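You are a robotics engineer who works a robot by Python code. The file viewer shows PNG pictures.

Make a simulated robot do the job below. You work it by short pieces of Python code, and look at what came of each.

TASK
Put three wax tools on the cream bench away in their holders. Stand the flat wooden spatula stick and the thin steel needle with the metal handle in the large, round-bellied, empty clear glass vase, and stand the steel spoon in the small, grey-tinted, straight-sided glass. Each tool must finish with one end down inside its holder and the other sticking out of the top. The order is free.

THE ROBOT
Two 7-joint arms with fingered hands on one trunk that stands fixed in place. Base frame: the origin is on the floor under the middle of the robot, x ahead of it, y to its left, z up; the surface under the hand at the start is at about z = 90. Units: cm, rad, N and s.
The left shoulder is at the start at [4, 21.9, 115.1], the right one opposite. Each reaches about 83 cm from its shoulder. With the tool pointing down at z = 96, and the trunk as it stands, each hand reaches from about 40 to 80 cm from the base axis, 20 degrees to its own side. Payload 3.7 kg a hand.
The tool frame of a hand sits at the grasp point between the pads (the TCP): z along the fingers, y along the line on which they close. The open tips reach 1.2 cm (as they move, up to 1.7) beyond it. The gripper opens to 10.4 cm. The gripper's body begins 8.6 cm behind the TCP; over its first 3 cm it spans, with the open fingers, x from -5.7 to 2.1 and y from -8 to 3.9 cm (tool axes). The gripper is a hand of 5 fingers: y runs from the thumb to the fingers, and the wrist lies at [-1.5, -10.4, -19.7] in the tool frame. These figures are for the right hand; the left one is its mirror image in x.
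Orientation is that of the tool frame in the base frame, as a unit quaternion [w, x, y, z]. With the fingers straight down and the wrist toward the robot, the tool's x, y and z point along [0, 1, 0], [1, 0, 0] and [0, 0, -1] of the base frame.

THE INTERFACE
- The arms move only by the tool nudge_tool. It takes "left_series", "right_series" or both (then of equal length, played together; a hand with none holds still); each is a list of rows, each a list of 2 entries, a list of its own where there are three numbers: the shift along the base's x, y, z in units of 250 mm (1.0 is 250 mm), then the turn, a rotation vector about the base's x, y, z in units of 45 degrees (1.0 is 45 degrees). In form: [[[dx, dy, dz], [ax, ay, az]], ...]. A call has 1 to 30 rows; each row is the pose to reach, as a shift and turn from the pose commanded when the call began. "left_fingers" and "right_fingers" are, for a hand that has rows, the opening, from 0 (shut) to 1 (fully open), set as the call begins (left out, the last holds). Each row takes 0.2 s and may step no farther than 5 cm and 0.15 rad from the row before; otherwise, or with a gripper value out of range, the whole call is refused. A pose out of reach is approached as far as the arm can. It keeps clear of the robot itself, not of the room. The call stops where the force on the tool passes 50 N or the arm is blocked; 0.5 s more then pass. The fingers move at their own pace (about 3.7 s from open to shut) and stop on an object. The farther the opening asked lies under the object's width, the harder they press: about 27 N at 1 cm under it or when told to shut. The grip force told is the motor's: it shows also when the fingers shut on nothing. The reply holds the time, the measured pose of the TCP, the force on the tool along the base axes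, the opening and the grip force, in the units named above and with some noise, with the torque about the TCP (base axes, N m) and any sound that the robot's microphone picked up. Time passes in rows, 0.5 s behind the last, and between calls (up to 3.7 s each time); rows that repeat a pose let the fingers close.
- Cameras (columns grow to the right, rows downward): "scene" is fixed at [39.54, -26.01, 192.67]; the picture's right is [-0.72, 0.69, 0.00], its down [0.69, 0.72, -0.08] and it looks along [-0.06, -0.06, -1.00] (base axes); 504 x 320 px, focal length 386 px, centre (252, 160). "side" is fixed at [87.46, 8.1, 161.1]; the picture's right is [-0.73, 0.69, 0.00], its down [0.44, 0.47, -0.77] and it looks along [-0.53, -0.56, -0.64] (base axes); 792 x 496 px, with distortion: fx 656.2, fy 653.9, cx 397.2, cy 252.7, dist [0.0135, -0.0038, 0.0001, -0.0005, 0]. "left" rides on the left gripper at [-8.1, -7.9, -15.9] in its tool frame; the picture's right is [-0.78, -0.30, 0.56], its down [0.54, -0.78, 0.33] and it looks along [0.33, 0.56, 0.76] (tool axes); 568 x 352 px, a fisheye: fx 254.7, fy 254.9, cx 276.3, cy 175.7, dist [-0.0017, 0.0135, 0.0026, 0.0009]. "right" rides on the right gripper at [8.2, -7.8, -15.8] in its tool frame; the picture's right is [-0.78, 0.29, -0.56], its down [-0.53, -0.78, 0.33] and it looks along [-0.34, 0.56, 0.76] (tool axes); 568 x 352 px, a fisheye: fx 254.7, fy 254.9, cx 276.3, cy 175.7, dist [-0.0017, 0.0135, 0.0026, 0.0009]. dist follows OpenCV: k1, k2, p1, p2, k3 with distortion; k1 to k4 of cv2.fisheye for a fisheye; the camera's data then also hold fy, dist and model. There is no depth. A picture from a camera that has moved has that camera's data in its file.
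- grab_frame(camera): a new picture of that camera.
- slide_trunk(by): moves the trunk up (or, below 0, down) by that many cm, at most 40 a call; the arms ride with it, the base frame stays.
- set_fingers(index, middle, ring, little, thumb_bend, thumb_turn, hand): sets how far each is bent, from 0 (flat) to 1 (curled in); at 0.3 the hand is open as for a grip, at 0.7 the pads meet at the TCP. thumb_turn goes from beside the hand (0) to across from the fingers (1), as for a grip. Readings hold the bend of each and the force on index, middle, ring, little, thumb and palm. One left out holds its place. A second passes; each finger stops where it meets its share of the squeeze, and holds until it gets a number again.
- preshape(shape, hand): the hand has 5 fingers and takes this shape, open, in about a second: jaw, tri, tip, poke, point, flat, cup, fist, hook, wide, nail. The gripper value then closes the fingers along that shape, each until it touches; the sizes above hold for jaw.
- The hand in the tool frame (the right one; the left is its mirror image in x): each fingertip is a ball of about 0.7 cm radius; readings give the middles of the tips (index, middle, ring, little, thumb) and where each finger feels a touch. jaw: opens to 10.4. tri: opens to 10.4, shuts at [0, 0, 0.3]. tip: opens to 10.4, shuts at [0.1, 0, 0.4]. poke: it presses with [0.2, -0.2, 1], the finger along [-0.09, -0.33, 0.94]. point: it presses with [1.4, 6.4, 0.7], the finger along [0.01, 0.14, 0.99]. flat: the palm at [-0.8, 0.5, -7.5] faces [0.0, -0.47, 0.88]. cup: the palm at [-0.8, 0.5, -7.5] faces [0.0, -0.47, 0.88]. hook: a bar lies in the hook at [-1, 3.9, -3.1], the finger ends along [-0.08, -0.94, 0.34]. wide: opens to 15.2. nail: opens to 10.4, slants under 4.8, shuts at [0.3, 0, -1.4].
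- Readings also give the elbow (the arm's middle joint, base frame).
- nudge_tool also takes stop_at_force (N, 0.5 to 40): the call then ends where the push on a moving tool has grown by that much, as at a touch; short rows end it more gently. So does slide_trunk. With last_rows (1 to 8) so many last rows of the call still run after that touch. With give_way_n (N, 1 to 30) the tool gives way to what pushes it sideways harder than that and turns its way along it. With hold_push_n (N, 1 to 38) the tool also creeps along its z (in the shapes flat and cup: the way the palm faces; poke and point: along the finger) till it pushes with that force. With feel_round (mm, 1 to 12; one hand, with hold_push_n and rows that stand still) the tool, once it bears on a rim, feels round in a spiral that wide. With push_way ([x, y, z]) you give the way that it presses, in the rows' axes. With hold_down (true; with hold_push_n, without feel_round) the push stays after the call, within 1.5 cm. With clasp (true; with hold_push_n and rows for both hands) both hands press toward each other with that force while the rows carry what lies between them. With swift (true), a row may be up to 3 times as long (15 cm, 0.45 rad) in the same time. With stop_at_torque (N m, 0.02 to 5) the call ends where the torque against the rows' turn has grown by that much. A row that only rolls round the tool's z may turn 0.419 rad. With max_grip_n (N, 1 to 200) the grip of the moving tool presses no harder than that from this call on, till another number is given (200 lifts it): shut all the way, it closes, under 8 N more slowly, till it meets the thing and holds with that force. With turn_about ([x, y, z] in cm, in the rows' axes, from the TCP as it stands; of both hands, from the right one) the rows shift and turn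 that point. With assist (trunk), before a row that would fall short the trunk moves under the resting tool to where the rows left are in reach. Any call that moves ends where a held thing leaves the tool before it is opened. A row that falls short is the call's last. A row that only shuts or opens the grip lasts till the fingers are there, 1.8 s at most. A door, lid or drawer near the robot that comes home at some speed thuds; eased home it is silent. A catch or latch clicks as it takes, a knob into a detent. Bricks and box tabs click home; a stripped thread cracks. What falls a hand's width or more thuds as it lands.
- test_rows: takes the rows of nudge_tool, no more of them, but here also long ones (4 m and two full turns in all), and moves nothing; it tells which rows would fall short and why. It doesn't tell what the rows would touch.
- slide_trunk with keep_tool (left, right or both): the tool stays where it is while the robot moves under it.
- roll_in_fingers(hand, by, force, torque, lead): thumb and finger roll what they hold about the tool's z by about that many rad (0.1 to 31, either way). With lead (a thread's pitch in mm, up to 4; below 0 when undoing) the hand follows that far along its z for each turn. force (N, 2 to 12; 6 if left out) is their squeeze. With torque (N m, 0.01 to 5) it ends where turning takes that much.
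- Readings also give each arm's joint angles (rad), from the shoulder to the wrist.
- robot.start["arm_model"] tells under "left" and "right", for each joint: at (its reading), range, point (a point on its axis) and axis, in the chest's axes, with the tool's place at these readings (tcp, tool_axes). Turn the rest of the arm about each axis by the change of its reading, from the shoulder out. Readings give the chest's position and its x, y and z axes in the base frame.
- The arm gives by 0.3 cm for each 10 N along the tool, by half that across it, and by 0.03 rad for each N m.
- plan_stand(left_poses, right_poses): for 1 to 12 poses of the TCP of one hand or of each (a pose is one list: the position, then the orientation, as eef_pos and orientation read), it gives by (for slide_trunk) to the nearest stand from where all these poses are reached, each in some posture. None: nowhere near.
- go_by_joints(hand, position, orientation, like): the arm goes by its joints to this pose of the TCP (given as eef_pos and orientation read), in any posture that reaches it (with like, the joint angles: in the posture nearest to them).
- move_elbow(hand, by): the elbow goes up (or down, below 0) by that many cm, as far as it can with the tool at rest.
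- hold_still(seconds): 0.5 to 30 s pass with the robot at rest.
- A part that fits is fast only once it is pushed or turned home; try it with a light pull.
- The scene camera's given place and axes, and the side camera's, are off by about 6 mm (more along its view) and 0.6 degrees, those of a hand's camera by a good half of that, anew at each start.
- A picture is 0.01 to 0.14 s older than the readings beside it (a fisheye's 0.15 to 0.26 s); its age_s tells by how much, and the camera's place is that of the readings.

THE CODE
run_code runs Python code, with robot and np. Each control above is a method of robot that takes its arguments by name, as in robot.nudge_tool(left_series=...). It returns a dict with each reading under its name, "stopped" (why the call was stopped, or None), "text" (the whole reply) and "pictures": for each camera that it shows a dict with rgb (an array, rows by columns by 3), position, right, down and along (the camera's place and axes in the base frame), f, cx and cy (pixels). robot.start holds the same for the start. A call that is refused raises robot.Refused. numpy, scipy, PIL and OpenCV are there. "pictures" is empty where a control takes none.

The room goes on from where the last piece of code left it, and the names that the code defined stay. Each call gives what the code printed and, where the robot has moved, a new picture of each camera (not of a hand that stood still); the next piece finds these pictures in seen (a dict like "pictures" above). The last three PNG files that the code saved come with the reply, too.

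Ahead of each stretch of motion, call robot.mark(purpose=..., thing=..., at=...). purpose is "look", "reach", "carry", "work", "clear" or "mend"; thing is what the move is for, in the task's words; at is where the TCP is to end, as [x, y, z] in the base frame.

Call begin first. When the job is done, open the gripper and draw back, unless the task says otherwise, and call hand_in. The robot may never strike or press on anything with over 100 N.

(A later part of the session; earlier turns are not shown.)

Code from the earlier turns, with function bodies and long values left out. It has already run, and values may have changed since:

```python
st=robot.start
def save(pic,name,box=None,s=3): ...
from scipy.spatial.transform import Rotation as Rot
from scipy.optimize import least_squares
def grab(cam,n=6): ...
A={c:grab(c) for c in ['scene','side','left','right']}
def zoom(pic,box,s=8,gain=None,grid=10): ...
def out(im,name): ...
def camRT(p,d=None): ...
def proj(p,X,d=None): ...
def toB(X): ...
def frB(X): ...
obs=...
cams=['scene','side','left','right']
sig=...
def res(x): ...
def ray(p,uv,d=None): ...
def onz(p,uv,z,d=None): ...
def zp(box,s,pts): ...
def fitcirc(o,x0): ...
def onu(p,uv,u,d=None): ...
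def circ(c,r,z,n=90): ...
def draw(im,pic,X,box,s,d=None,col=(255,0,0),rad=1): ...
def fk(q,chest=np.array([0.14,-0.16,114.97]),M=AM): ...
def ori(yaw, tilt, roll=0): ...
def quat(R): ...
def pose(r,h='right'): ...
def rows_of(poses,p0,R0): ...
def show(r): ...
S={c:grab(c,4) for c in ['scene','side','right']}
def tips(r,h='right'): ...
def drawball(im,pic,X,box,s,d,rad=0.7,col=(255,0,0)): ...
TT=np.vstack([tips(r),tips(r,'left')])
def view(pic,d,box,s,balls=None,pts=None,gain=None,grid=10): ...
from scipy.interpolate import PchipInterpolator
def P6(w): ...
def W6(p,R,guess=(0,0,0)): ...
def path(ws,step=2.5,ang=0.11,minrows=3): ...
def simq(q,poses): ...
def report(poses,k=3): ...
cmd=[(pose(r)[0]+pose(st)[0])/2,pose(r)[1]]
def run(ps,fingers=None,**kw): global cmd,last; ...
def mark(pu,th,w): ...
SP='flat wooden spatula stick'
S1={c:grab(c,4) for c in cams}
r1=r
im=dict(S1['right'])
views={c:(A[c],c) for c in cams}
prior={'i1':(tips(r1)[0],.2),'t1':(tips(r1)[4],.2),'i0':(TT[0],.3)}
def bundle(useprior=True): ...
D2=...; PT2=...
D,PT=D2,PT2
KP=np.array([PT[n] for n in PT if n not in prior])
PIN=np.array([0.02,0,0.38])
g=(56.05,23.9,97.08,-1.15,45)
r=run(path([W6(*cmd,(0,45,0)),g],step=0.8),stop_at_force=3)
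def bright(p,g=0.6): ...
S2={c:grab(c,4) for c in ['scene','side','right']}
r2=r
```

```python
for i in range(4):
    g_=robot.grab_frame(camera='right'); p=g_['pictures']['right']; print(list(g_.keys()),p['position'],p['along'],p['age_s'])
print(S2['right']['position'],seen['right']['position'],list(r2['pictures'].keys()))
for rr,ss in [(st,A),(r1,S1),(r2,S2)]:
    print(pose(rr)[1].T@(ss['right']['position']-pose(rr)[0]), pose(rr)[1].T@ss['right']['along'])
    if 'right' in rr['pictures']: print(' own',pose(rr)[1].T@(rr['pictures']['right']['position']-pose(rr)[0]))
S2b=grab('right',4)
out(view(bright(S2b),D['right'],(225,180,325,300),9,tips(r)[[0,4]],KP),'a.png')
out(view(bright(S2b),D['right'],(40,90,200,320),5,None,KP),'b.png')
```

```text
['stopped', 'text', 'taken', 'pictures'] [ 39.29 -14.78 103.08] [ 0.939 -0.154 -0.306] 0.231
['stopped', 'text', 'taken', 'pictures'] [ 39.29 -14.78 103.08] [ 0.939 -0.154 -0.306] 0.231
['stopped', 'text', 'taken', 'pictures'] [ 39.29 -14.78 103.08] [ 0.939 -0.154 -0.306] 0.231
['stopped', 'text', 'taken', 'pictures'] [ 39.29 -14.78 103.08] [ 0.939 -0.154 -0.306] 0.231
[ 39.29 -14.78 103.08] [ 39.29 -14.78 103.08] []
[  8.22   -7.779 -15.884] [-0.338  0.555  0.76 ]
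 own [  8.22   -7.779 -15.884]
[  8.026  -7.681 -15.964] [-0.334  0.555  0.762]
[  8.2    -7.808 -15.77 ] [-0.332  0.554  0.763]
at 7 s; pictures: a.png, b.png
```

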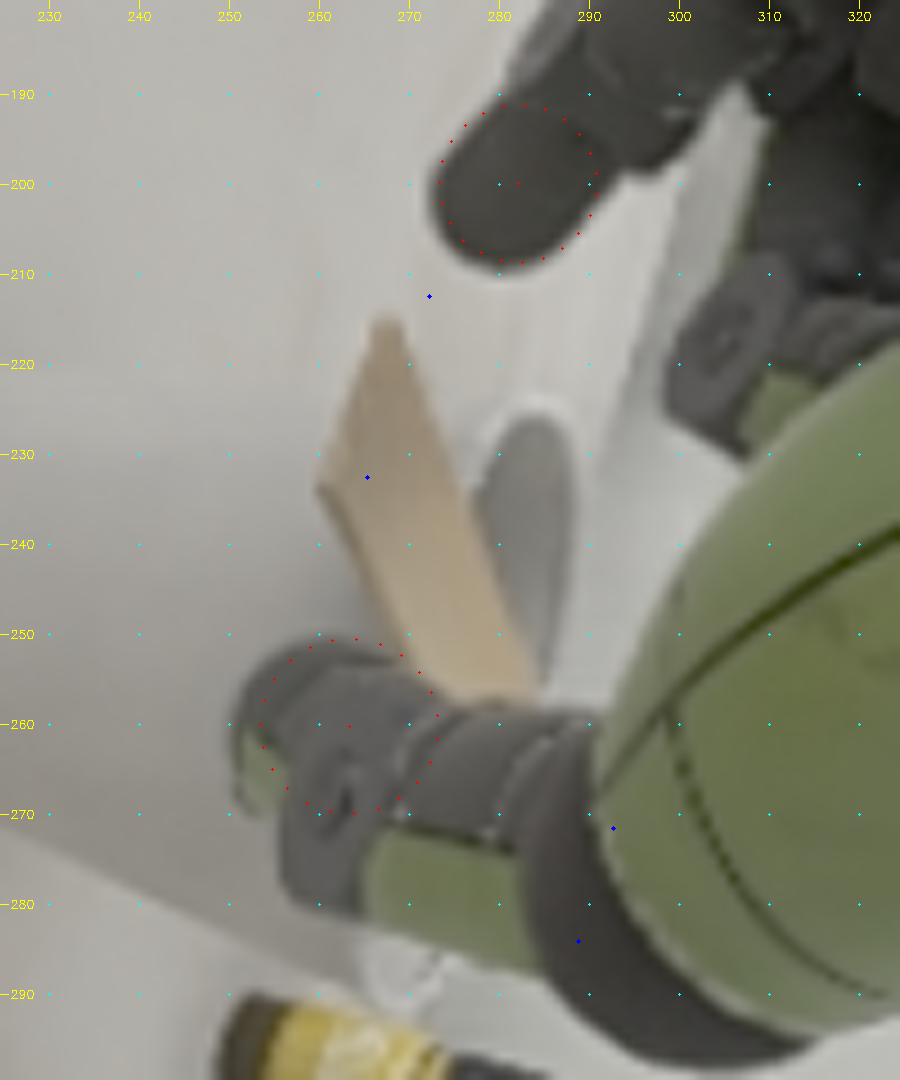

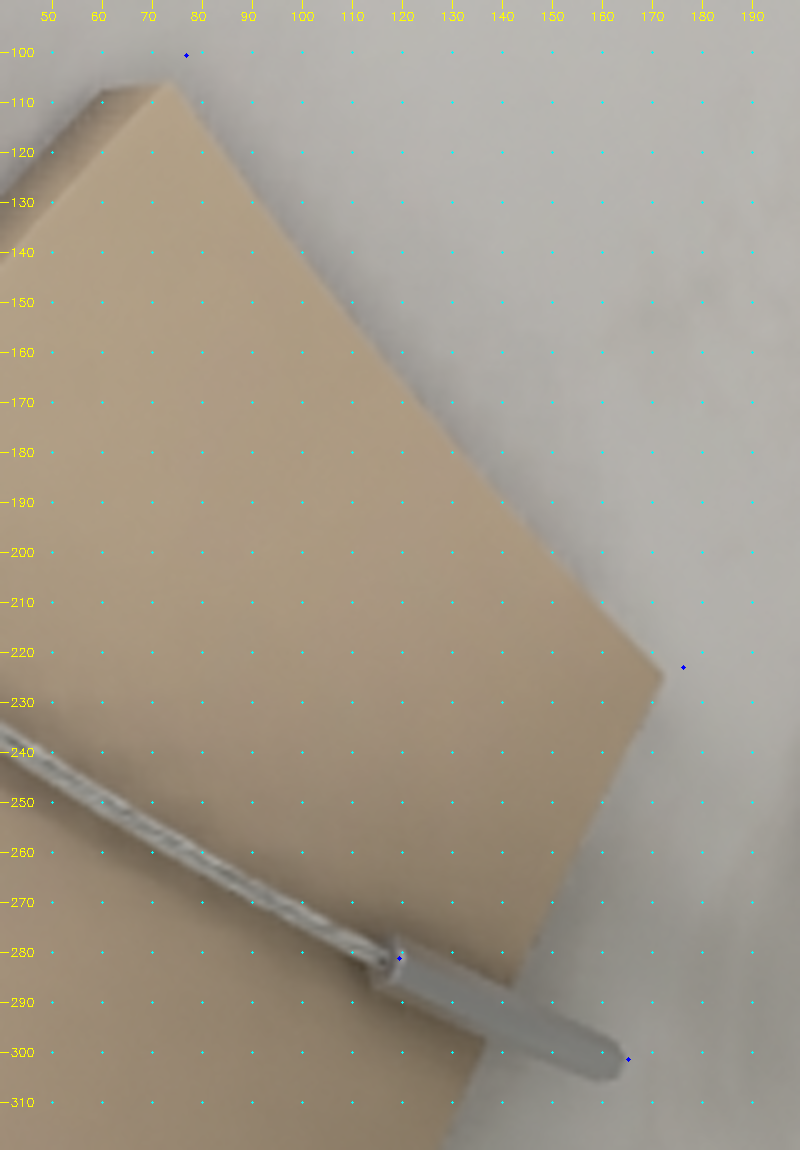

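```python
import inspect
def bundle(useprior=True):
    names=list(obs); vs=[v for v in views if views[v][1]=='right']; n0=24+6*len(vs)
    byv={v:[(j,obs[n][v]) for j,n in enumerate(names) if v in obs[n]] for v in views}
    def res(x):
        r=[]; D={c:x[6*i:6*i+6] for i,c in enumerate(cams)}; E={v:x[24+6*i:30+6*i] for i,v in enumerate(vs)}; X=x[n0:].reshape(-1,3)
        for c in cams: r+=list(D[c]/np.array(sig[c]))
        for v in vs: r+=list(E[v]/np.array([.1]*3+[.002]*3))
        for v,(p,c) in views.items():
            if byv[v]: r+=list(((proj(p,X[[j for j,_ in byv[v]]],D[c]+E.get(v,0))-np.array([u for _,u in byv[v]]))/.4).ravel())
        if useprior:
            for n,(m,s_) in prior.items(): r+=list((X[names.index(n)]-m)/s_)
        return np.array(r)
    x0=np.r_[np.zeros(n0),np.concatenate([PT.get(n,prior[n][0] if n in prior else np.array([45,-30,95.])) for n in names])]
    s=least_squares(res,x0,loss='soft_l1'); print('rms',np.sqrt(np.mean(s.fun**2)))
    return {c:s.x[6*i:6*i+6] for i,c in enumerate(cams)},{n:s.x[n0+3*j:n0+3+3*j] for j,n in enumerate(names)},{v:s.x[24+6*i:30+6*i] for i,v in enumerate(vs)}
views['r2']=(S2b,'right')
for n,uv in dict(lid_nl=(73.7,105.5),lid_fl=(172.8,224.7),nd_h=(162.5,302.2),nd_j=(117,282),sp_nl=(268.5,214),sp_nr=(261.3,233.5)).items(): obs[n]['r2']=uv
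obs['i2']=dict(r2=(280.4,201.4),side=(418.2,463)); obs['t2']=dict(r2=(260,260),scene=(212.6,249.2))
prior['i2']=(tips(r2)[0],.2); prior['t2']=(tips(r2)[4],.2)
D,PT,E=bundle(); print(D,E)
KP=np.array([PT[n] for n in PT if n not in prior])
for n in ['sp_nl','sp_nr','sp_fl','nd_h','nd_j','lid_fl','stain','so_h','i2','t2']: print(n,toB(PT[n]))
for n in prior: print(n,toB(PT[n]-prior[n][0]))
```

```text
rms 0.5112003968914614
{'scene': array([0.012, 0.002, 0.219, 0.012, 0.002, 0.003]), 'side': array([-0.089,  0.239, -0.175,  0.001, -0.004,  0.002]), 'left': array([0.211, 0.06 , 0.425, 0.002, 0.002, 0.004]), 'right': array([-0.045, -0.219,  0.428,  0.001,  0.004,  0.   ])} {'right': array([-0.022,  0.024, -0.016, -0.   , -0.001, -0.001]), 'r0': array([ 0.041,  0.006, -0.002, -0.   ,  0.   ,  0.   ]), 'r1': array([-0.195,  0.024,  0.089,  0.   ,  0.   ,  0.   ]), 'r2': array([ 0.092, -0.104, -0.032,  0.   ,  0.   ,  0.001])}
sp_nl [55.097 24.713 97.17 ]
sp_nr [55.052 23.032 97.189]
sp_fl [70.105 24.359 97.229]
nd_h [54.89  15.836 92.015]
nd_j [49.832 15.908 92.04 ]
lid_fl [52.795 21.17  91.556]
stain [51.786  6.51  90.042]
so_h [ 58.874 -21.388  94.167]
i2 [55.963 26.442 97.447]
t2 [55.814 21.327 97.494]
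i1 [ 0.087 -0.046  0.118]
t1 [ 0.022  0.045 -0.016]
i0 [ 0.032 -0.216  0.214]
i2 [-0.049 -0.04   0.114]
t2 [-0.057  0.043 -0.022]
at 7 s; pictures: none, as the robot has not moved
```

```python
cmd=list(P6((55.93,23.95,97.45,-1.15,45,0)))
g=(56.13,23.92,97.06,-1.15,45,0)
mark('reach',SP,g)
r=run([P6(g)]*7,0.0,max_grip_n=6)
S3={c:grab(c,3) for c in ['scene','side','right']}; r3=r
out(view(bright(S3['right']),D['right'],(225,180,325,300),9,tips(r)[[0,4]],KP),'a.png')
out(np.hstack([view(S3['scene'],D['scene'],(145,225,245,295),8,tips(r)[[0,4]],KP),view(S3['side'],D['side'],(280,384,460,496),5,tips(r)[[0,4]],KP)]),'c.png')
```

```text
W [56.273 23.86  96.787 -1.089 44.976 -0.147] target [56.131 23.92  97.06  -1.15  45.    -0.   ]
stopped None B [56.018 23.865 97.07 ] z [ 0.707 -0.015 -0.707] y [ 0.019  1.    -0.003]
time_s: 8.9
right_eef_pos: [56.96, -21.52, 97.07]
right_orientation: [0.353, 0.352, 0.854, -0.147]
right_force: [1.0, 0.2, 0.0]
right_mean force: [-0.11, 0.19, 0.15]
right_ft_torque: [0.0, 0.01, 0.01]
right_opening: 0.0
right_grasp_force: 3.8
right_shape: tip
right_bend: [0.67, 0.93, 0.95, 0.96, 0.71, 1.0]
right_finger forces: [0.1, 0.0, 0.1, 0.1, 0.1, 0.1]
right_fingertips: [[0.15, 0.59, 0.52], [-0.88, -0.47, -4.7], [-2.5, -0.63, -5.46], [-3.71, -0.79, -6.21], [-0.02, -0.73, 0.33]]
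right_joint angles: [-0.991, 2.485, 0.721, 2.0, 0.595, -0.843, 0.829]
right_elbow: [26.85, -39.85, 127.99]
right joints allow a turn about the tool's z of: [0.524, -0.349]
trunk travel left (down, up): [-38.7, 8.4]
chest position: [0.25, -0.06, 115.03]
at 9 s; pictures: scene, right, side, a.png, c.png
```

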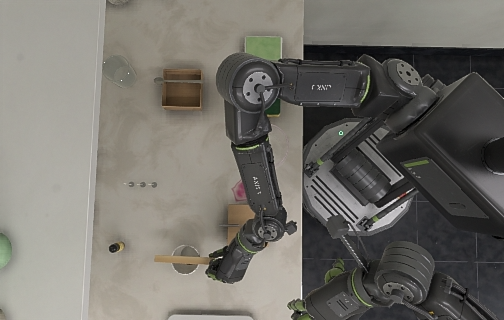

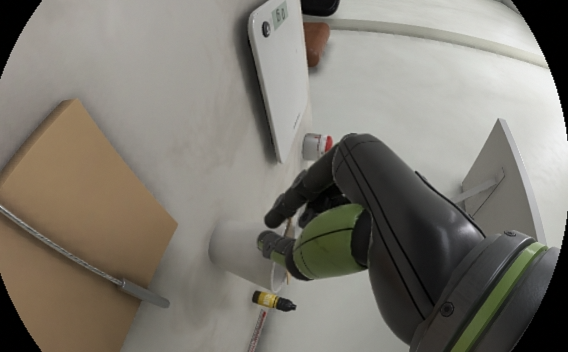

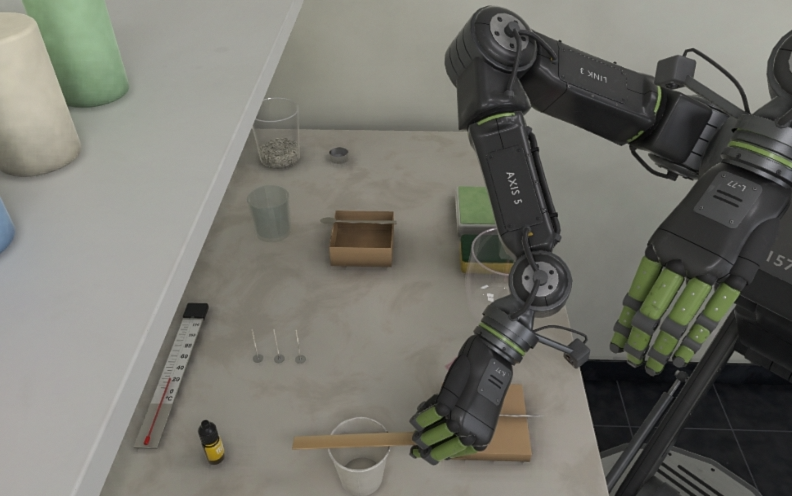

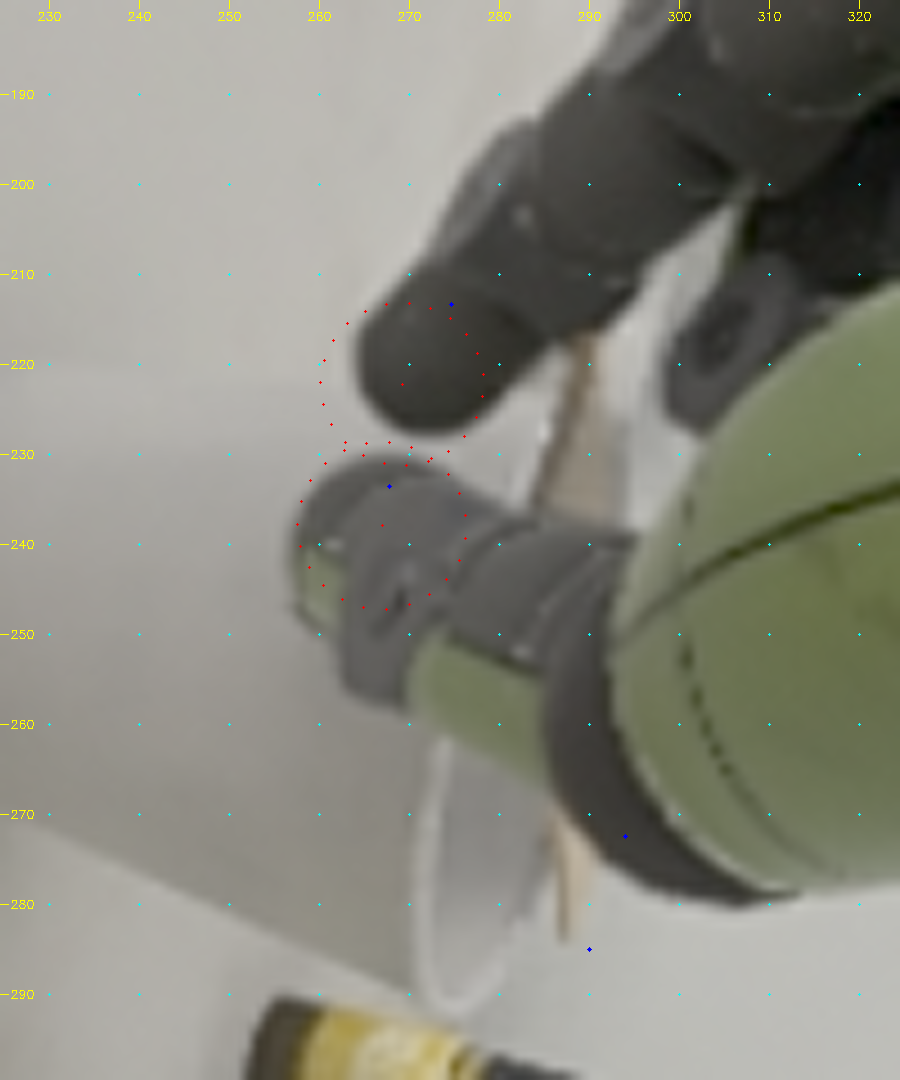

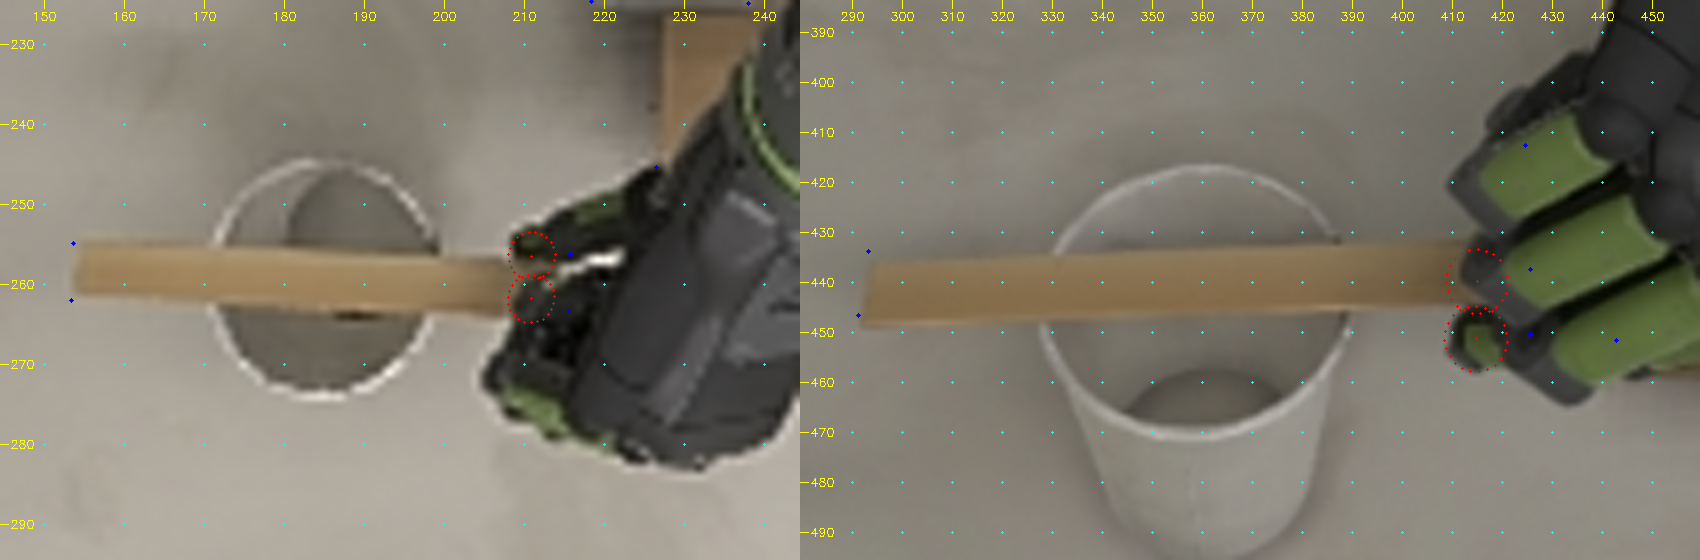

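```python
S3={c:grab(c,5) for c in cams}
out(view(bright(S3['right'],.5),D['right'],(240,180,320,300),10,tips(r)[[0,4]],KP),'a.png')
out(view(bright(S3['right']),D['right'],(40,80,200,320),5,None,KP),'b.png')
out(view(bright(A['left'],.5),D['left'],(200,125,330,320),6,tips(st,'left'),None),'c.png')
```

```text
at 9 s; pictures: a.png, b.png, c.png
```

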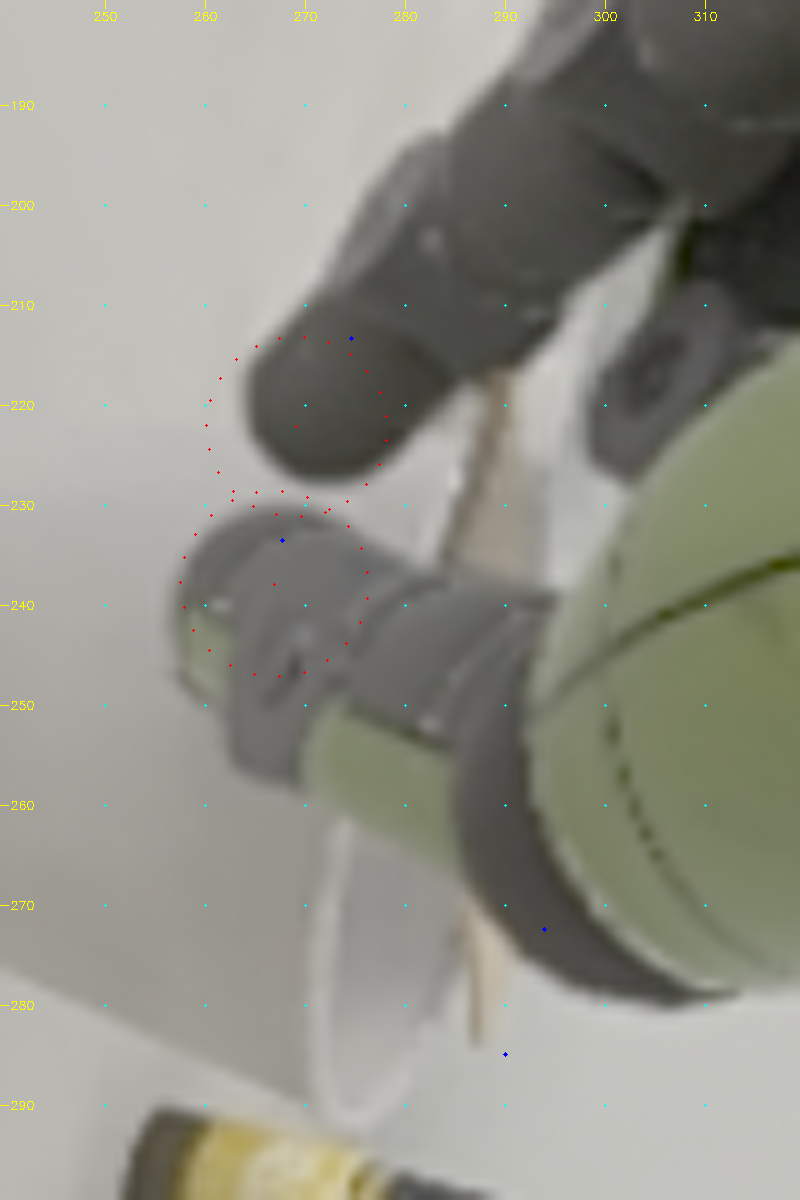

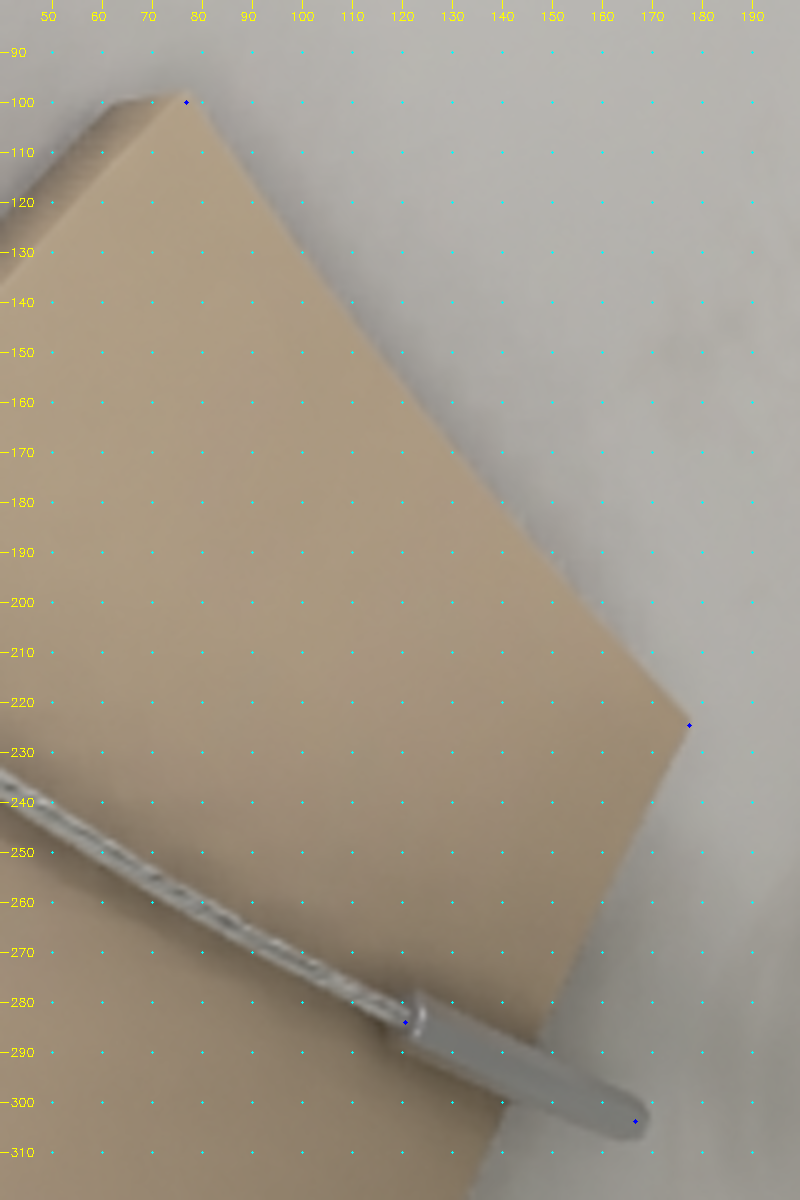

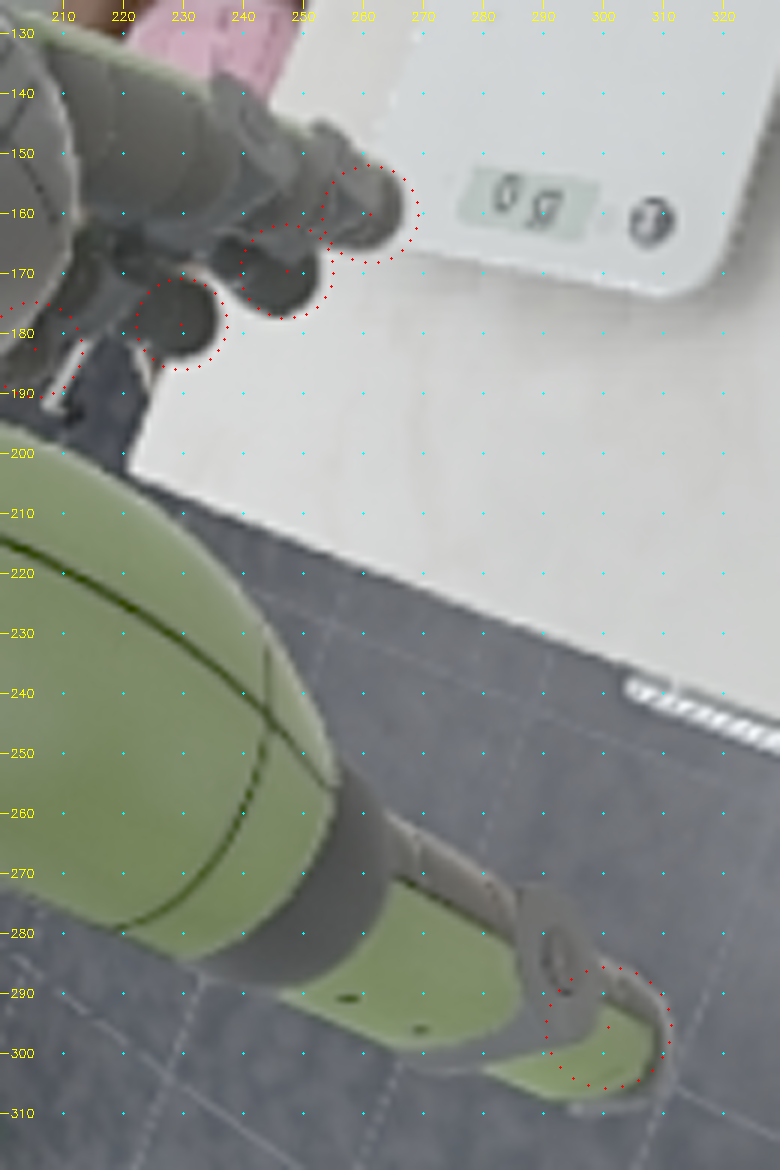

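```python
mark('mend',SP,(52.5,23.6,95.9,-1.15,45))
r=run(path([W6(*cmd,(0,45,0)),(54.9,23.92,95.85,-1.15,45),(52.5,23.6,95.9,-1.15,45)],step=0.6))
S4={c:grab(c,3) for c in ['scene','side','right']}; r4=r
out(view(bright(S4['right']),D['right'],(235,180,335,300),9,tips(r)[[0,4]],KP),'a.png')
out(np.hstack([view(S4['scene'],D['scene'],(145,225,245,295),8,tips(r)[[0,4]],KP),view(S4['side'],D['side'],(280,384,460,496),5,tips(r)[[0,4]],KP)]),'c.png')
```

```text
W [52.495 23.467 95.567 -1.089 44.976 -0.147] target [52.501 23.6   95.9   -1.15  45.    -0.   ]
stopped None B [52.24  23.472 95.85 ] z [ 0.707 -0.015 -0.707] y [ 0.019  1.    -0.003]
time_s: 11.2
right_eef_pos: [53.96, -19.19, 95.85]
right_orientation: [0.353, 0.352, 0.854, -0.147]
right_force: [0.1, -0.3, 1.1]
right_ft_torque: [-0.01, 0.01, 0.01]
right_opening: 0.0
right_grasp_force: 2.5
right_shape: tip
right_bend: [0.69, 0.94, 0.96, 0.97, 0.7, 1.0]
right_finger forces: [0.1, 0.1, 0.1, 0.1, 0.0, 0.0]
right_fingertips: [[0.28, 0.21, 0.39], [-0.8, -0.42, -4.85], [-2.44, -0.74, -5.69], [-3.61, -0.78, -6.31], [-0.08, -0.83, 0.29]]
right_joint angles: [-1.023, 2.513, 0.749, 2.101, 0.548, -0.963, 0.92]
right_elbow: [27.32, -39.58, 127.55]
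right joints allow a turn about the tool's z of: [0.349, -1.222]
trunk travel left (down, up): [-38.7, 8.4]
chest position: [0.24, -0.06, 115.03]
at 14 s; pictures: scene, right, side, a.png, c.png
```

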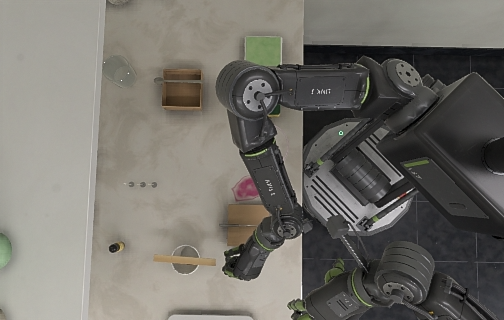

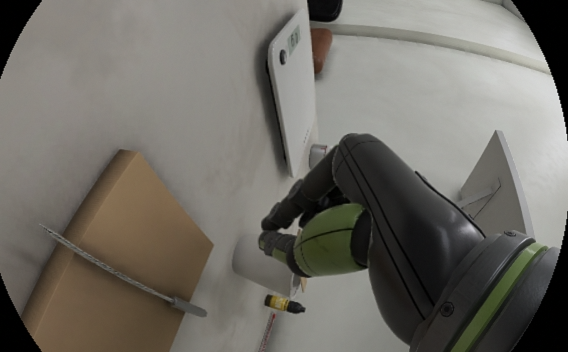

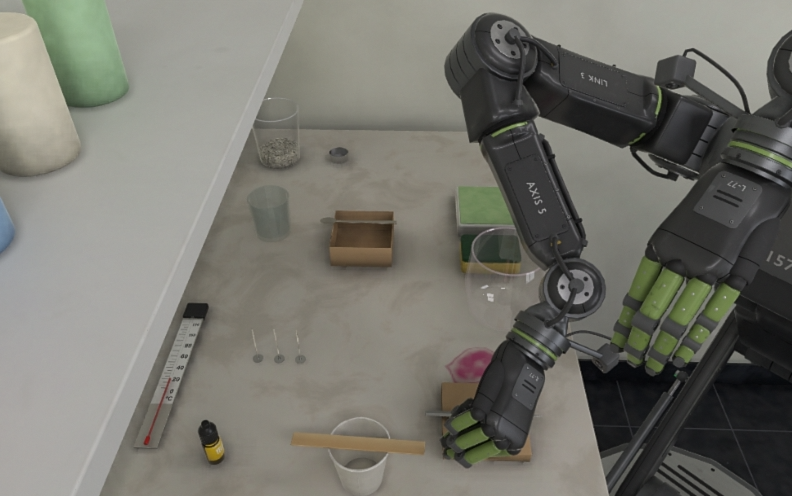

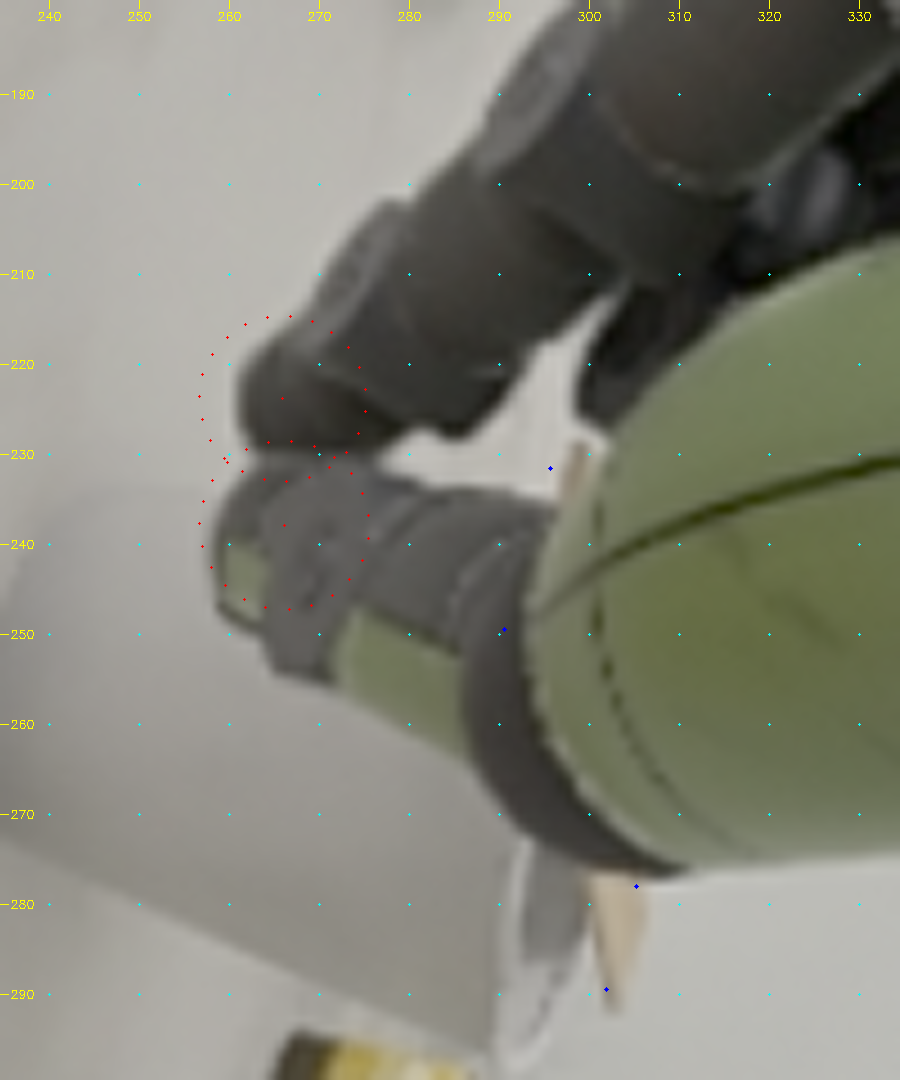

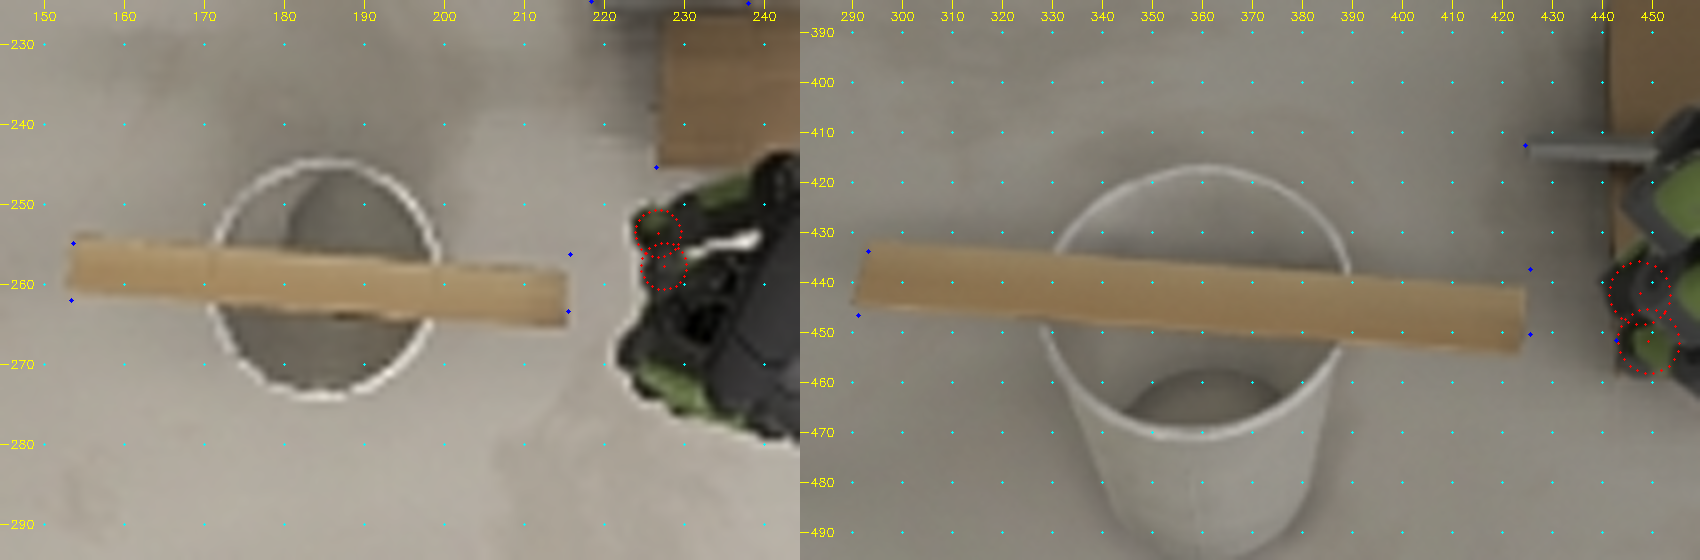

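```python
from scipy.spatial.transform import Slerp
cmd[0]=cmd[0]+frB((0.12,-0.05,-0.37))
def tri(o):
    M=np.zeros((3,3)); b=np.zeros(3)
    for p,uv,d in o:
        t,r_=ray(p,uv,d); N=np.eye(3)-np.outer(r_,r_); M+=N; b+=N@t
    X=np.linalg.solve(M,b); X=least_squares(lambda X:np.concatenate([proj(p,X,d)[0]-uv for p,uv,d in o]),X)
    print('  tri',toB(X.x),'res',np.round(X.fun,1)); return X.x
spn=tri([(A['scene'],(215.2,261.8),D['scene']),(A['side'],(424.3,447.6),D['side'])])
spf=tri([(A['scene'],(153,257.2),D['scene']),(A['side'],(291.2,438),D['side'])])
vase=fitcirc({'side':zp((440,175),6,[(194,440),(390,317),(646,470),(450,602),(250,355),(560,357),(600,552),(270,555)]),
 'right':zp((80,205),7,[(94,430),(420,102),(795,480),(470,817),(200,200),(690,215),(700,715),(200,705)]),
 'left':zp((360,20),5,[(888,1000),(940,845),(920,1150)])},[30,-30,100,5])
def path2(ws,step=2.5,ang=0.11,minrows=3):
    ws=np.array([np.r_[w,np.zeros(6-len(w))] for w in ws],float); Ps=[P6(w) for w in ws]
    L=[0]
    for (p,R),(q,Q) in zip(Ps[:-1],Ps[1:]): L.append(L[-1]+max(np.linalg.norm(p-q)/step,Rot.from_matrix(Q@R.T).magnitude()/ang,1e-3))
    f=PchipInterpolator(L,ws[:,:3]); sl=Slerp(L,Rot.from_matrix([R for _,R in Ps])); n=max(minrows,int(np.ceil(L[-1]+2)))
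    v=np.minimum(1,np.minimum(np.arange(1,n+1),np.arange(n,0,-1))/3.); s=np.minimum(np.cumsum(v)/v.sum()*L[-1],L[-1])
    return [(frB(x)-R@PIN,R) for x,R in zip(f(s),sl(s).as_matrix())]
def test(ps):
    print(robot.test_rows(right_series=rows_of(ps,*cmd))['text'])
pre=(53.8,24.0,97.3,86,25,-82)
ps=path2([W6(*cmd,(0,45,0)),pre])
n=len(ps); ps=[(p+frB((-1.2,0,1.5))*np.sin(np.pi*(i+1)/n),R) for i,(p,R) in enumerate(ps)]
print(n,toB(ps[-1][1].T)); report(ps,2); test(ps)
nxt=[(56.2,24.2,97.1,86,25,-82),(56.2,24,103,86,25,-82),(54,15,115,75,25,-50),(44,0,120,65,25,-15),(39.6,-1.9,104,65,25,-15)]
report(ps+path([pre]+nxt),4); test(ps[::2]+[P6(w) for w in nxt])
print(toB(P6(nxt[-1])[1]@[np.sin(np.radians(25)),0,np.cos(np.radians(25))]))
```

```text
tri [55.222 24.337 97.157] res [-0.1 -0.   0.1  0. ]
  tri [70.264 23.201 97.173] res [-0. -0.  0.  0.]
[ 28.797 -32.144 103.07    5.142] [ 43.031  -3.289 103.07 ] 0.17708761998886846
19 [[ 0.354 -0.933 -0.059]
 [-0.139  0.01  -0.99 ]
 [ 0.925  0.359 -0.126]]
0 q [-1.01  2.52  0.74  2.09  0.56 -0.95  0.89] tcp [52.2 23.6 96.1] elb [ 47.  -9. 128.] wr [ 39.  14. 111.] cam [ 35.  16. 101.]
2 q [-0.95  2.59  0.69  2.09  0.64 -0.91  0.74] tcp [51.9 23.6 96.7] elb [ 46.  -8. 130.] wr [ 39.  14. 112.] cam [ 35.  15. 102.]
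4 q [-0.89  2.67  0.63  2.08  0.73 -0.86  0.57] tcp [51.7 23.7 97.3] elb [ 44.  -6. 132.] wr [ 38.  15. 113.] cam [ 36.  14. 102.]
6 q [-0.84  2.76  0.58  2.06  0.81 -0.81  0.39] tcp [51.6 23.7 97.7] elb [ 42.  -5. 134.] wr [ 37.  16. 113.] cam [ 36.  13. 103.]
8 q [-0.8   2.85  0.53  2.05  0.88 -0.76  0.22] tcp [51.6 23.8 98. ] elb [ 40.  -3. 135.] wr [ 37.  17. 113.] cam [ 37.  12. 103.]
10 q [-0.77  2.94  0.47  2.04  0.94 -0.72  0.05] tcp [51.8 23.8 98.2] elb [ 38.  -1. 136.] wr [ 37.  17. 113.] cam [ 38.  11. 104.]
12 q [-0.75  3.03  0.42  2.03  0.98 -0.68 -0.11] tcp [52.1 23.8 98.1] elb [ 36.   1. 137.] wr [ 36.  18. 113.] cam [ 39.  11. 105.]
14 q [-0.75  3.12  0.36  2.02  1.01 -0.65 -0.26] tcp [52.5 23.9 98. ] elb [ 35.   3. 137.] wr [ 36.  18. 112.] cam [ 41.  10. 106.]
16 q [-0.75  3.2   0.31  2.01  1.02 -0.63 -0.41] tcp [53.  23.9 97.7] elb [ 33.   5. 137.] wr [ 36.  18. 111.] cam [ 42.  10. 106.]
18 q [-0.76  3.23  0.28  2.    1.01 -0.62 -0.47] tcp [53.4 23.9 97.3] elb [ 32.   6. 137.] wr [ 36.  18. 110.] cam [ 43.  10. 107.]
right hand would fall short: row 14, 15, 16, 17, 18, 19 (row 14: joint 1, 2 at its end (1 is at the shoulder); short by 0.3 cm and 0.105 rad; another posture of the arm reaches the last pose; with assist the robot looks for a place from which the rows are in reach)
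right fingertips at the last pose, as now bent (base frame): [[55.3, -20.0, 97.2], [51.0, -17.1, 98.6], [50.9, -15.3, 99.1], [50.9, -13.9, 99.3], [55.4, -19.7, 98.4]]
0 q [-1.01  2.52  0.74  2.09  0.56 -0.95  0.89] tcp [52.2 23.6 96.1] elb [ 47.  -9. 128.] wr [ 39.  14. 111.] cam [ 35.  16. 101.]
4 q [-0.89  2.67  0.63  2.08  0.73 -0.86  0.57] tcp [51.7 23.7 97.3] elb [ 44.  -6. 132.] wr [ 38.  15. 113.] cam [ 36.  14. 102.]
8 q [-0.8   2.85  0.53  2.05  0.88 -0.76  0.22] tcp [51.6 23.8 98. ] elb [ 40.  -3. 135.] wr [ 37.  17. 113.] cam [ 37.  12. 103.]
12 q [-0.75  3.03  0.42  2.03  0.98 -0.68 -0.11] tcp [52.1 23.8 98.1] elb [ 36.   1. 137.] wr [ 36.  18. 113.] cam [ 39.  11. 105.]
16 q [-0.75  3.2   0.31  2.01  1.02 -0.63 -0.41] tcp [53.  23.9 97.7] elb [ 33.   5. 137.] wr [ 36.  18. 111.] cam [ 42.  10. 106.]
20 q [-0.79  3.21  0.23  1.95  0.99 -0.58 -0.51] tcp [55.8 24.1 97.1] elb [ 34.   5. 136.] wr [ 39.  18. 110.] cam [ 45.  11. 106.]
24 q [-0.48  3.27  0.15  1.96  1.66 -0.31 -1.1 ] tcp [ 55.6  22.8 106.7] elb [ 27.   1. 142.] wr [ 39.  17. 121.] cam [ 45.  10. 117.]
28 q [-0.3   2.7   0.39  1.84  2.34 -0.88 -1.83] tcp [ 54.   16.  114.5] elb [ 34. -15. 142.] wr [ 44.  11. 134.] cam [ 47.   3. 127.]
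32 q [-0.06  2.39  0.35  1.83  2.6  -1.22 -1.86] tcp [ 49.7   7.3 118.4] elb [ 35. -26. 139.] wr [ 47.   1. 140.] cam [ 46.  -6. 132.]
36 q [ 0.29  2.18  0.19  1.92  2.71 -1.42 -1.72] tcp [ 44.    0.  120.3] elb [ 33. -34. 133.] wr [ 46.  -9. 141.] cam [ 42. -15. 133.]
40 q [ 0.53  2.06 -0.02  2.17  2.59 -1.33 -1.63] tcp [ 40.9  -1.6 114.5] elb [ 33. -37. 129.] wr [ 43. -10. 135.] cam [ 39. -16. 127.]
44 q [ 0.71  2.01 -0.46  2.42  2.37 -1.09 -1.65] tcp [ 39.5  -2.  104.3] elb [ 33. -39. 126.] wr [ 41. -11. 125.] cam [ 38. -17. 117.]
right hand would fall short: row 8, 9, 10, 11 (row 8: joint 1, 2 at its end (1 is at the shoulder); short by 0.4 cm and 0.209 rad; another posture of the arm reaches the last pose; with assist the robot looks for a place from which the rows are in reach)
right fingertips at the last pose, as now bent (base frame): [[26.9, -28.5, 104.0], [25.5, -28.3, 109.2], [26.6, -27.8, 110.6], [27.3, -27.4, 111.7], [27.6, -29.4, 104.5]]
[ 0.235 -0.109 -0.966]
at 17 s; pictures: scene, side
```

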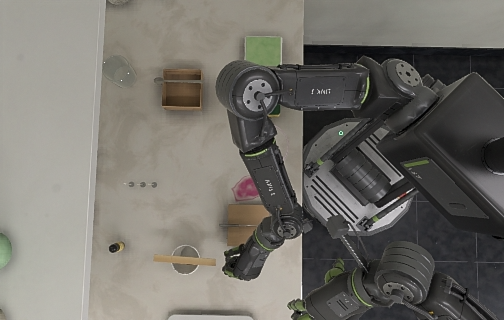

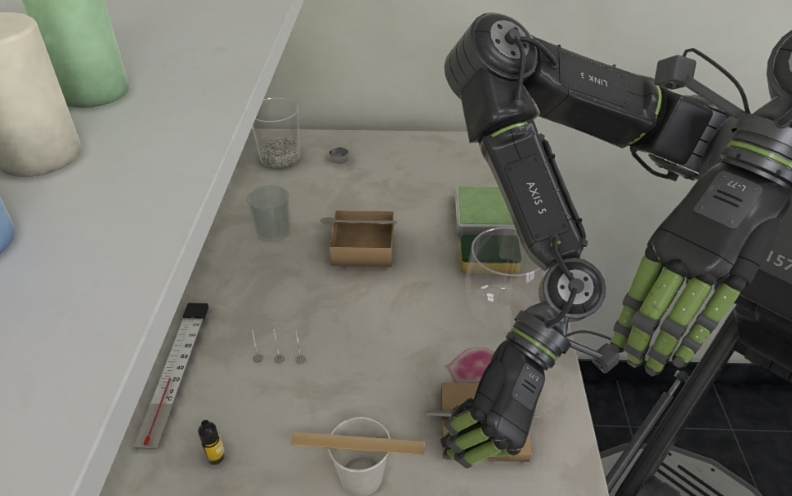

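```python
for ph in [38,44]:
    pre=(53.6,23.6,97.3,86,ph,-83)
    ps=path2([W6(*cmd,(0,45,0)),pre],ang=0.13)
    n=len(ps); ps=[(p+frB((-0.6,0,1.5))*np.sin(np.pi*(i+1)/n),R) for i,(p,R) in enumerate(ps)]
    print(ph,n,toB(ps[-1][1].T)); report(ps,8); test(ps)
    nxt=[(56.3,24.25,97.1,86,ph,-83),(56.3,24,103,86,ph,-83),(54,15,115,75,ph,-50),(44,0,120,75,ph,-15),(39.6,-2.4,104,75,ph,-15)]
    report(ps+path([pre]+nxt),8); test(ps+[P6(w) for w in nxt])
```

```text
38 17 [[ 0.555 -0.829 -0.075]
 [-0.122  0.009 -0.993]
 [ 0.823  0.56  -0.096]]
0 q [-1.01  2.52  0.73  2.09  0.55 -0.95  0.88] tcp [52.3 23.6 96.1] elb [ 47.  -9. 128.] wr [ 39.  13. 111.] cam [ 35.  16. 101.]
8 q [-0.79  2.83  0.46  2.11  0.66 -0.74  0.21] tcp [52.2 23.5 98.1] elb [ 41.  -3. 135.] wr [ 37.  14. 112.] cam [ 39.  10. 103.]
16 q [-0.75  3.13  0.21  2.12  0.51 -0.62 -0.26] tcp [53.3 23.4 97.3] elb [ 34.   3. 137.] wr [ 37.  14. 110.] cam [ 46.   8. 106.]
every row is in reach
right fingertips at the last pose, as now bent (base frame): [[54.9, -20.2, 97.2], [50.0, -18.3, 98.4], [49.6, -16.5, 99.0], [49.2, -15.3, 99.2], [55.0, -19.9, 98.4]]
0 q [-1.01  2.52  0.73  2.09  0.55 -0.95  0.88] tcp [52.3 23.6 96.1] elb [ 47.  -9. 128.] wr [ 39.  13. 111.] cam [ 35.  16. 101.]
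8 q [-0.79  2.83  0.46  2.11  0.66 -0.74  0.21] tcp [52.2 23.5 98.1] elb [ 41.  -3. 135.] wr [ 37.  14. 112.] cam [ 39.  10. 103.]
16 q [-0.75  3.13  0.21  2.12  0.51 -0.62 -0.26] tcp [53.3 23.4 97.3] elb [ 34.   3. 137.] wr [ 37.  14. 110.] cam [ 46.   8. 106.]
24 q [-0.29  3.31 -0.1   2.02  0.78  0.26 -0.29] tcp [ 55.1  19.8 110.9] elb [ 22.  -2. 144.] wr [ 42.  11. 127.] cam [ 48.   5. 121.]
32 q [ 0.05  3.07 -0.56  1.92  0.56  1.37 -0.01] tcp [ 46.6   2.8 119.7] elb [ 20. -15. 147.] wr [ 48.  -9. 139.] cam [ 47. -14. 129.]
40 q [ 0.14  2.95 -0.73  2.35  0.47  1.09 -0.25] tcp [ 39.9  -2.5 108. ] elb [ 21. -20. 146.] wr [ 43. -15. 127.] cam [ 41. -20. 117.]
42 q [ 0.09  2.86 -0.74  2.41  0.47  0.95 -0.33] tcp [ 39.5  -2.6 104.3] elb [ 24. -21. 145.] wr [ 42. -15. 123.] cam [ 41. -20. 113.]
every row is in reach
right fingertips at the last pose, as now bent (base frame): [[26.6, -28.9, 103.9], [24.3, -29.7, 108.7], [24.9, -29.1, 110.4], [25.3, -28.6, 111.6], [27.3, -29.7, 104.6]]
44 18 [[ 0.638 -0.766 -0.085]
 [-0.122  0.009 -0.993]
 [ 0.761  0.643 -0.088]]
0 q [-1.01  2.52  0.73  2.1   0.55 -0.95  0.89] tcp [52.3 23.6 96.1] elb [ 47.  -9. 128.] wr [ 39.  13. 111.] cam [ 35.  16. 101.]
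8 q [-0.81  2.78  0.47  2.14  0.55 -0.76  0.27] tcp [52.2 23.5 98. ] elb [ 42.  -5. 134.] wr [ 38.  13. 112.] cam [ 40.   9. 102.]
16 q [-0.74  3.05  0.19  2.15  0.32 -0.62 -0.2 ] tcp [53.2 23.4 97.6] elb [ 36.   1. 137.] wr [ 38.  12. 110.] cam [ 47.   7. 106.]
17 q [-0.75  3.06  0.18  2.15  0.31 -0.62 -0.22] tcp [53.3 23.4 97.3] elb [ 36.   1. 137.] wr [ 39.  12. 110.] cam [ 47.   7. 106.]
every row is in reach
right fingertips at the last pose, as now bent (base frame): [[54.9, -20.2, 97.2], [49.9, -18.8, 98.4], [49.2, -17.1, 98.9], [48.7, -15.9, 99.2], [55.0, -19.9, 98.4]]
0 q [-1.01  2.52  0.73  2.1   0.55 -0.95  0.89] tcp [52.3 23.6 96.1] elb [ 47.  -9. 128.] wr [ 39.  13. 111.] cam [ 35.  16. 101.]
8 q [-0.81  2.78  0.47  2.14  0.55 -0.76  0.27] tcp [52.2 23.5 98. ] elb [ 42.  -5. 134.] wr [ 38.  13. 112.] cam [ 40.   9. 102.]
16 q [-0.74  3.05  0.19  2.15  0.32 -0.62 -0.2 ] tcp [53.2 23.4 97.6] elb [ 36.   1. 137.] wr [ 38.  12. 110.] cam [ 47.   7. 106.]
24 q [-0.37  3.1   0.04  2.07  0.46 -0.04 -0.24] tcp [ 55.5  21.4 108.7] elb [ 28.  -5. 144.] wr [ 42.  11. 123.] cam [ 50.   5. 118.]
32 q [ 0.11  2.91 -0.42  1.95  0.46  1.16  0.02] tcp [ 48.2   5.  119.1] elb [ 23. -20. 146.] wr [ 48.  -8. 137.] cam [ 48. -13. 128.]
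40 q [ 0.33  2.82 -0.69  2.3   0.34  1.12 -0.09] tcp [ 40.4  -2.4 111.4] elb [ 20. -27. 144.] wr [ 43. -16. 129.] cam [ 42. -20. 119.]
43 q [ 0.26  2.68 -0.78  2.42  0.29  0.87 -0.23] tcp [ 39.5  -2.6 104.3] elb [ 25. -28. 142.] wr [ 42. -16. 122.] cam [ 41. -20. 112.]
every row is in reach
right fingertips at the last pose, as now bent (base frame): [[26.6, -28.9, 103.9], [23.8, -30.0, 108.5], [24.4, -29.5, 110.2], [24.5, -29.1, 111.4], [27.3, -29.7, 104.5]]
at 20 s; pictures: scene, side
```

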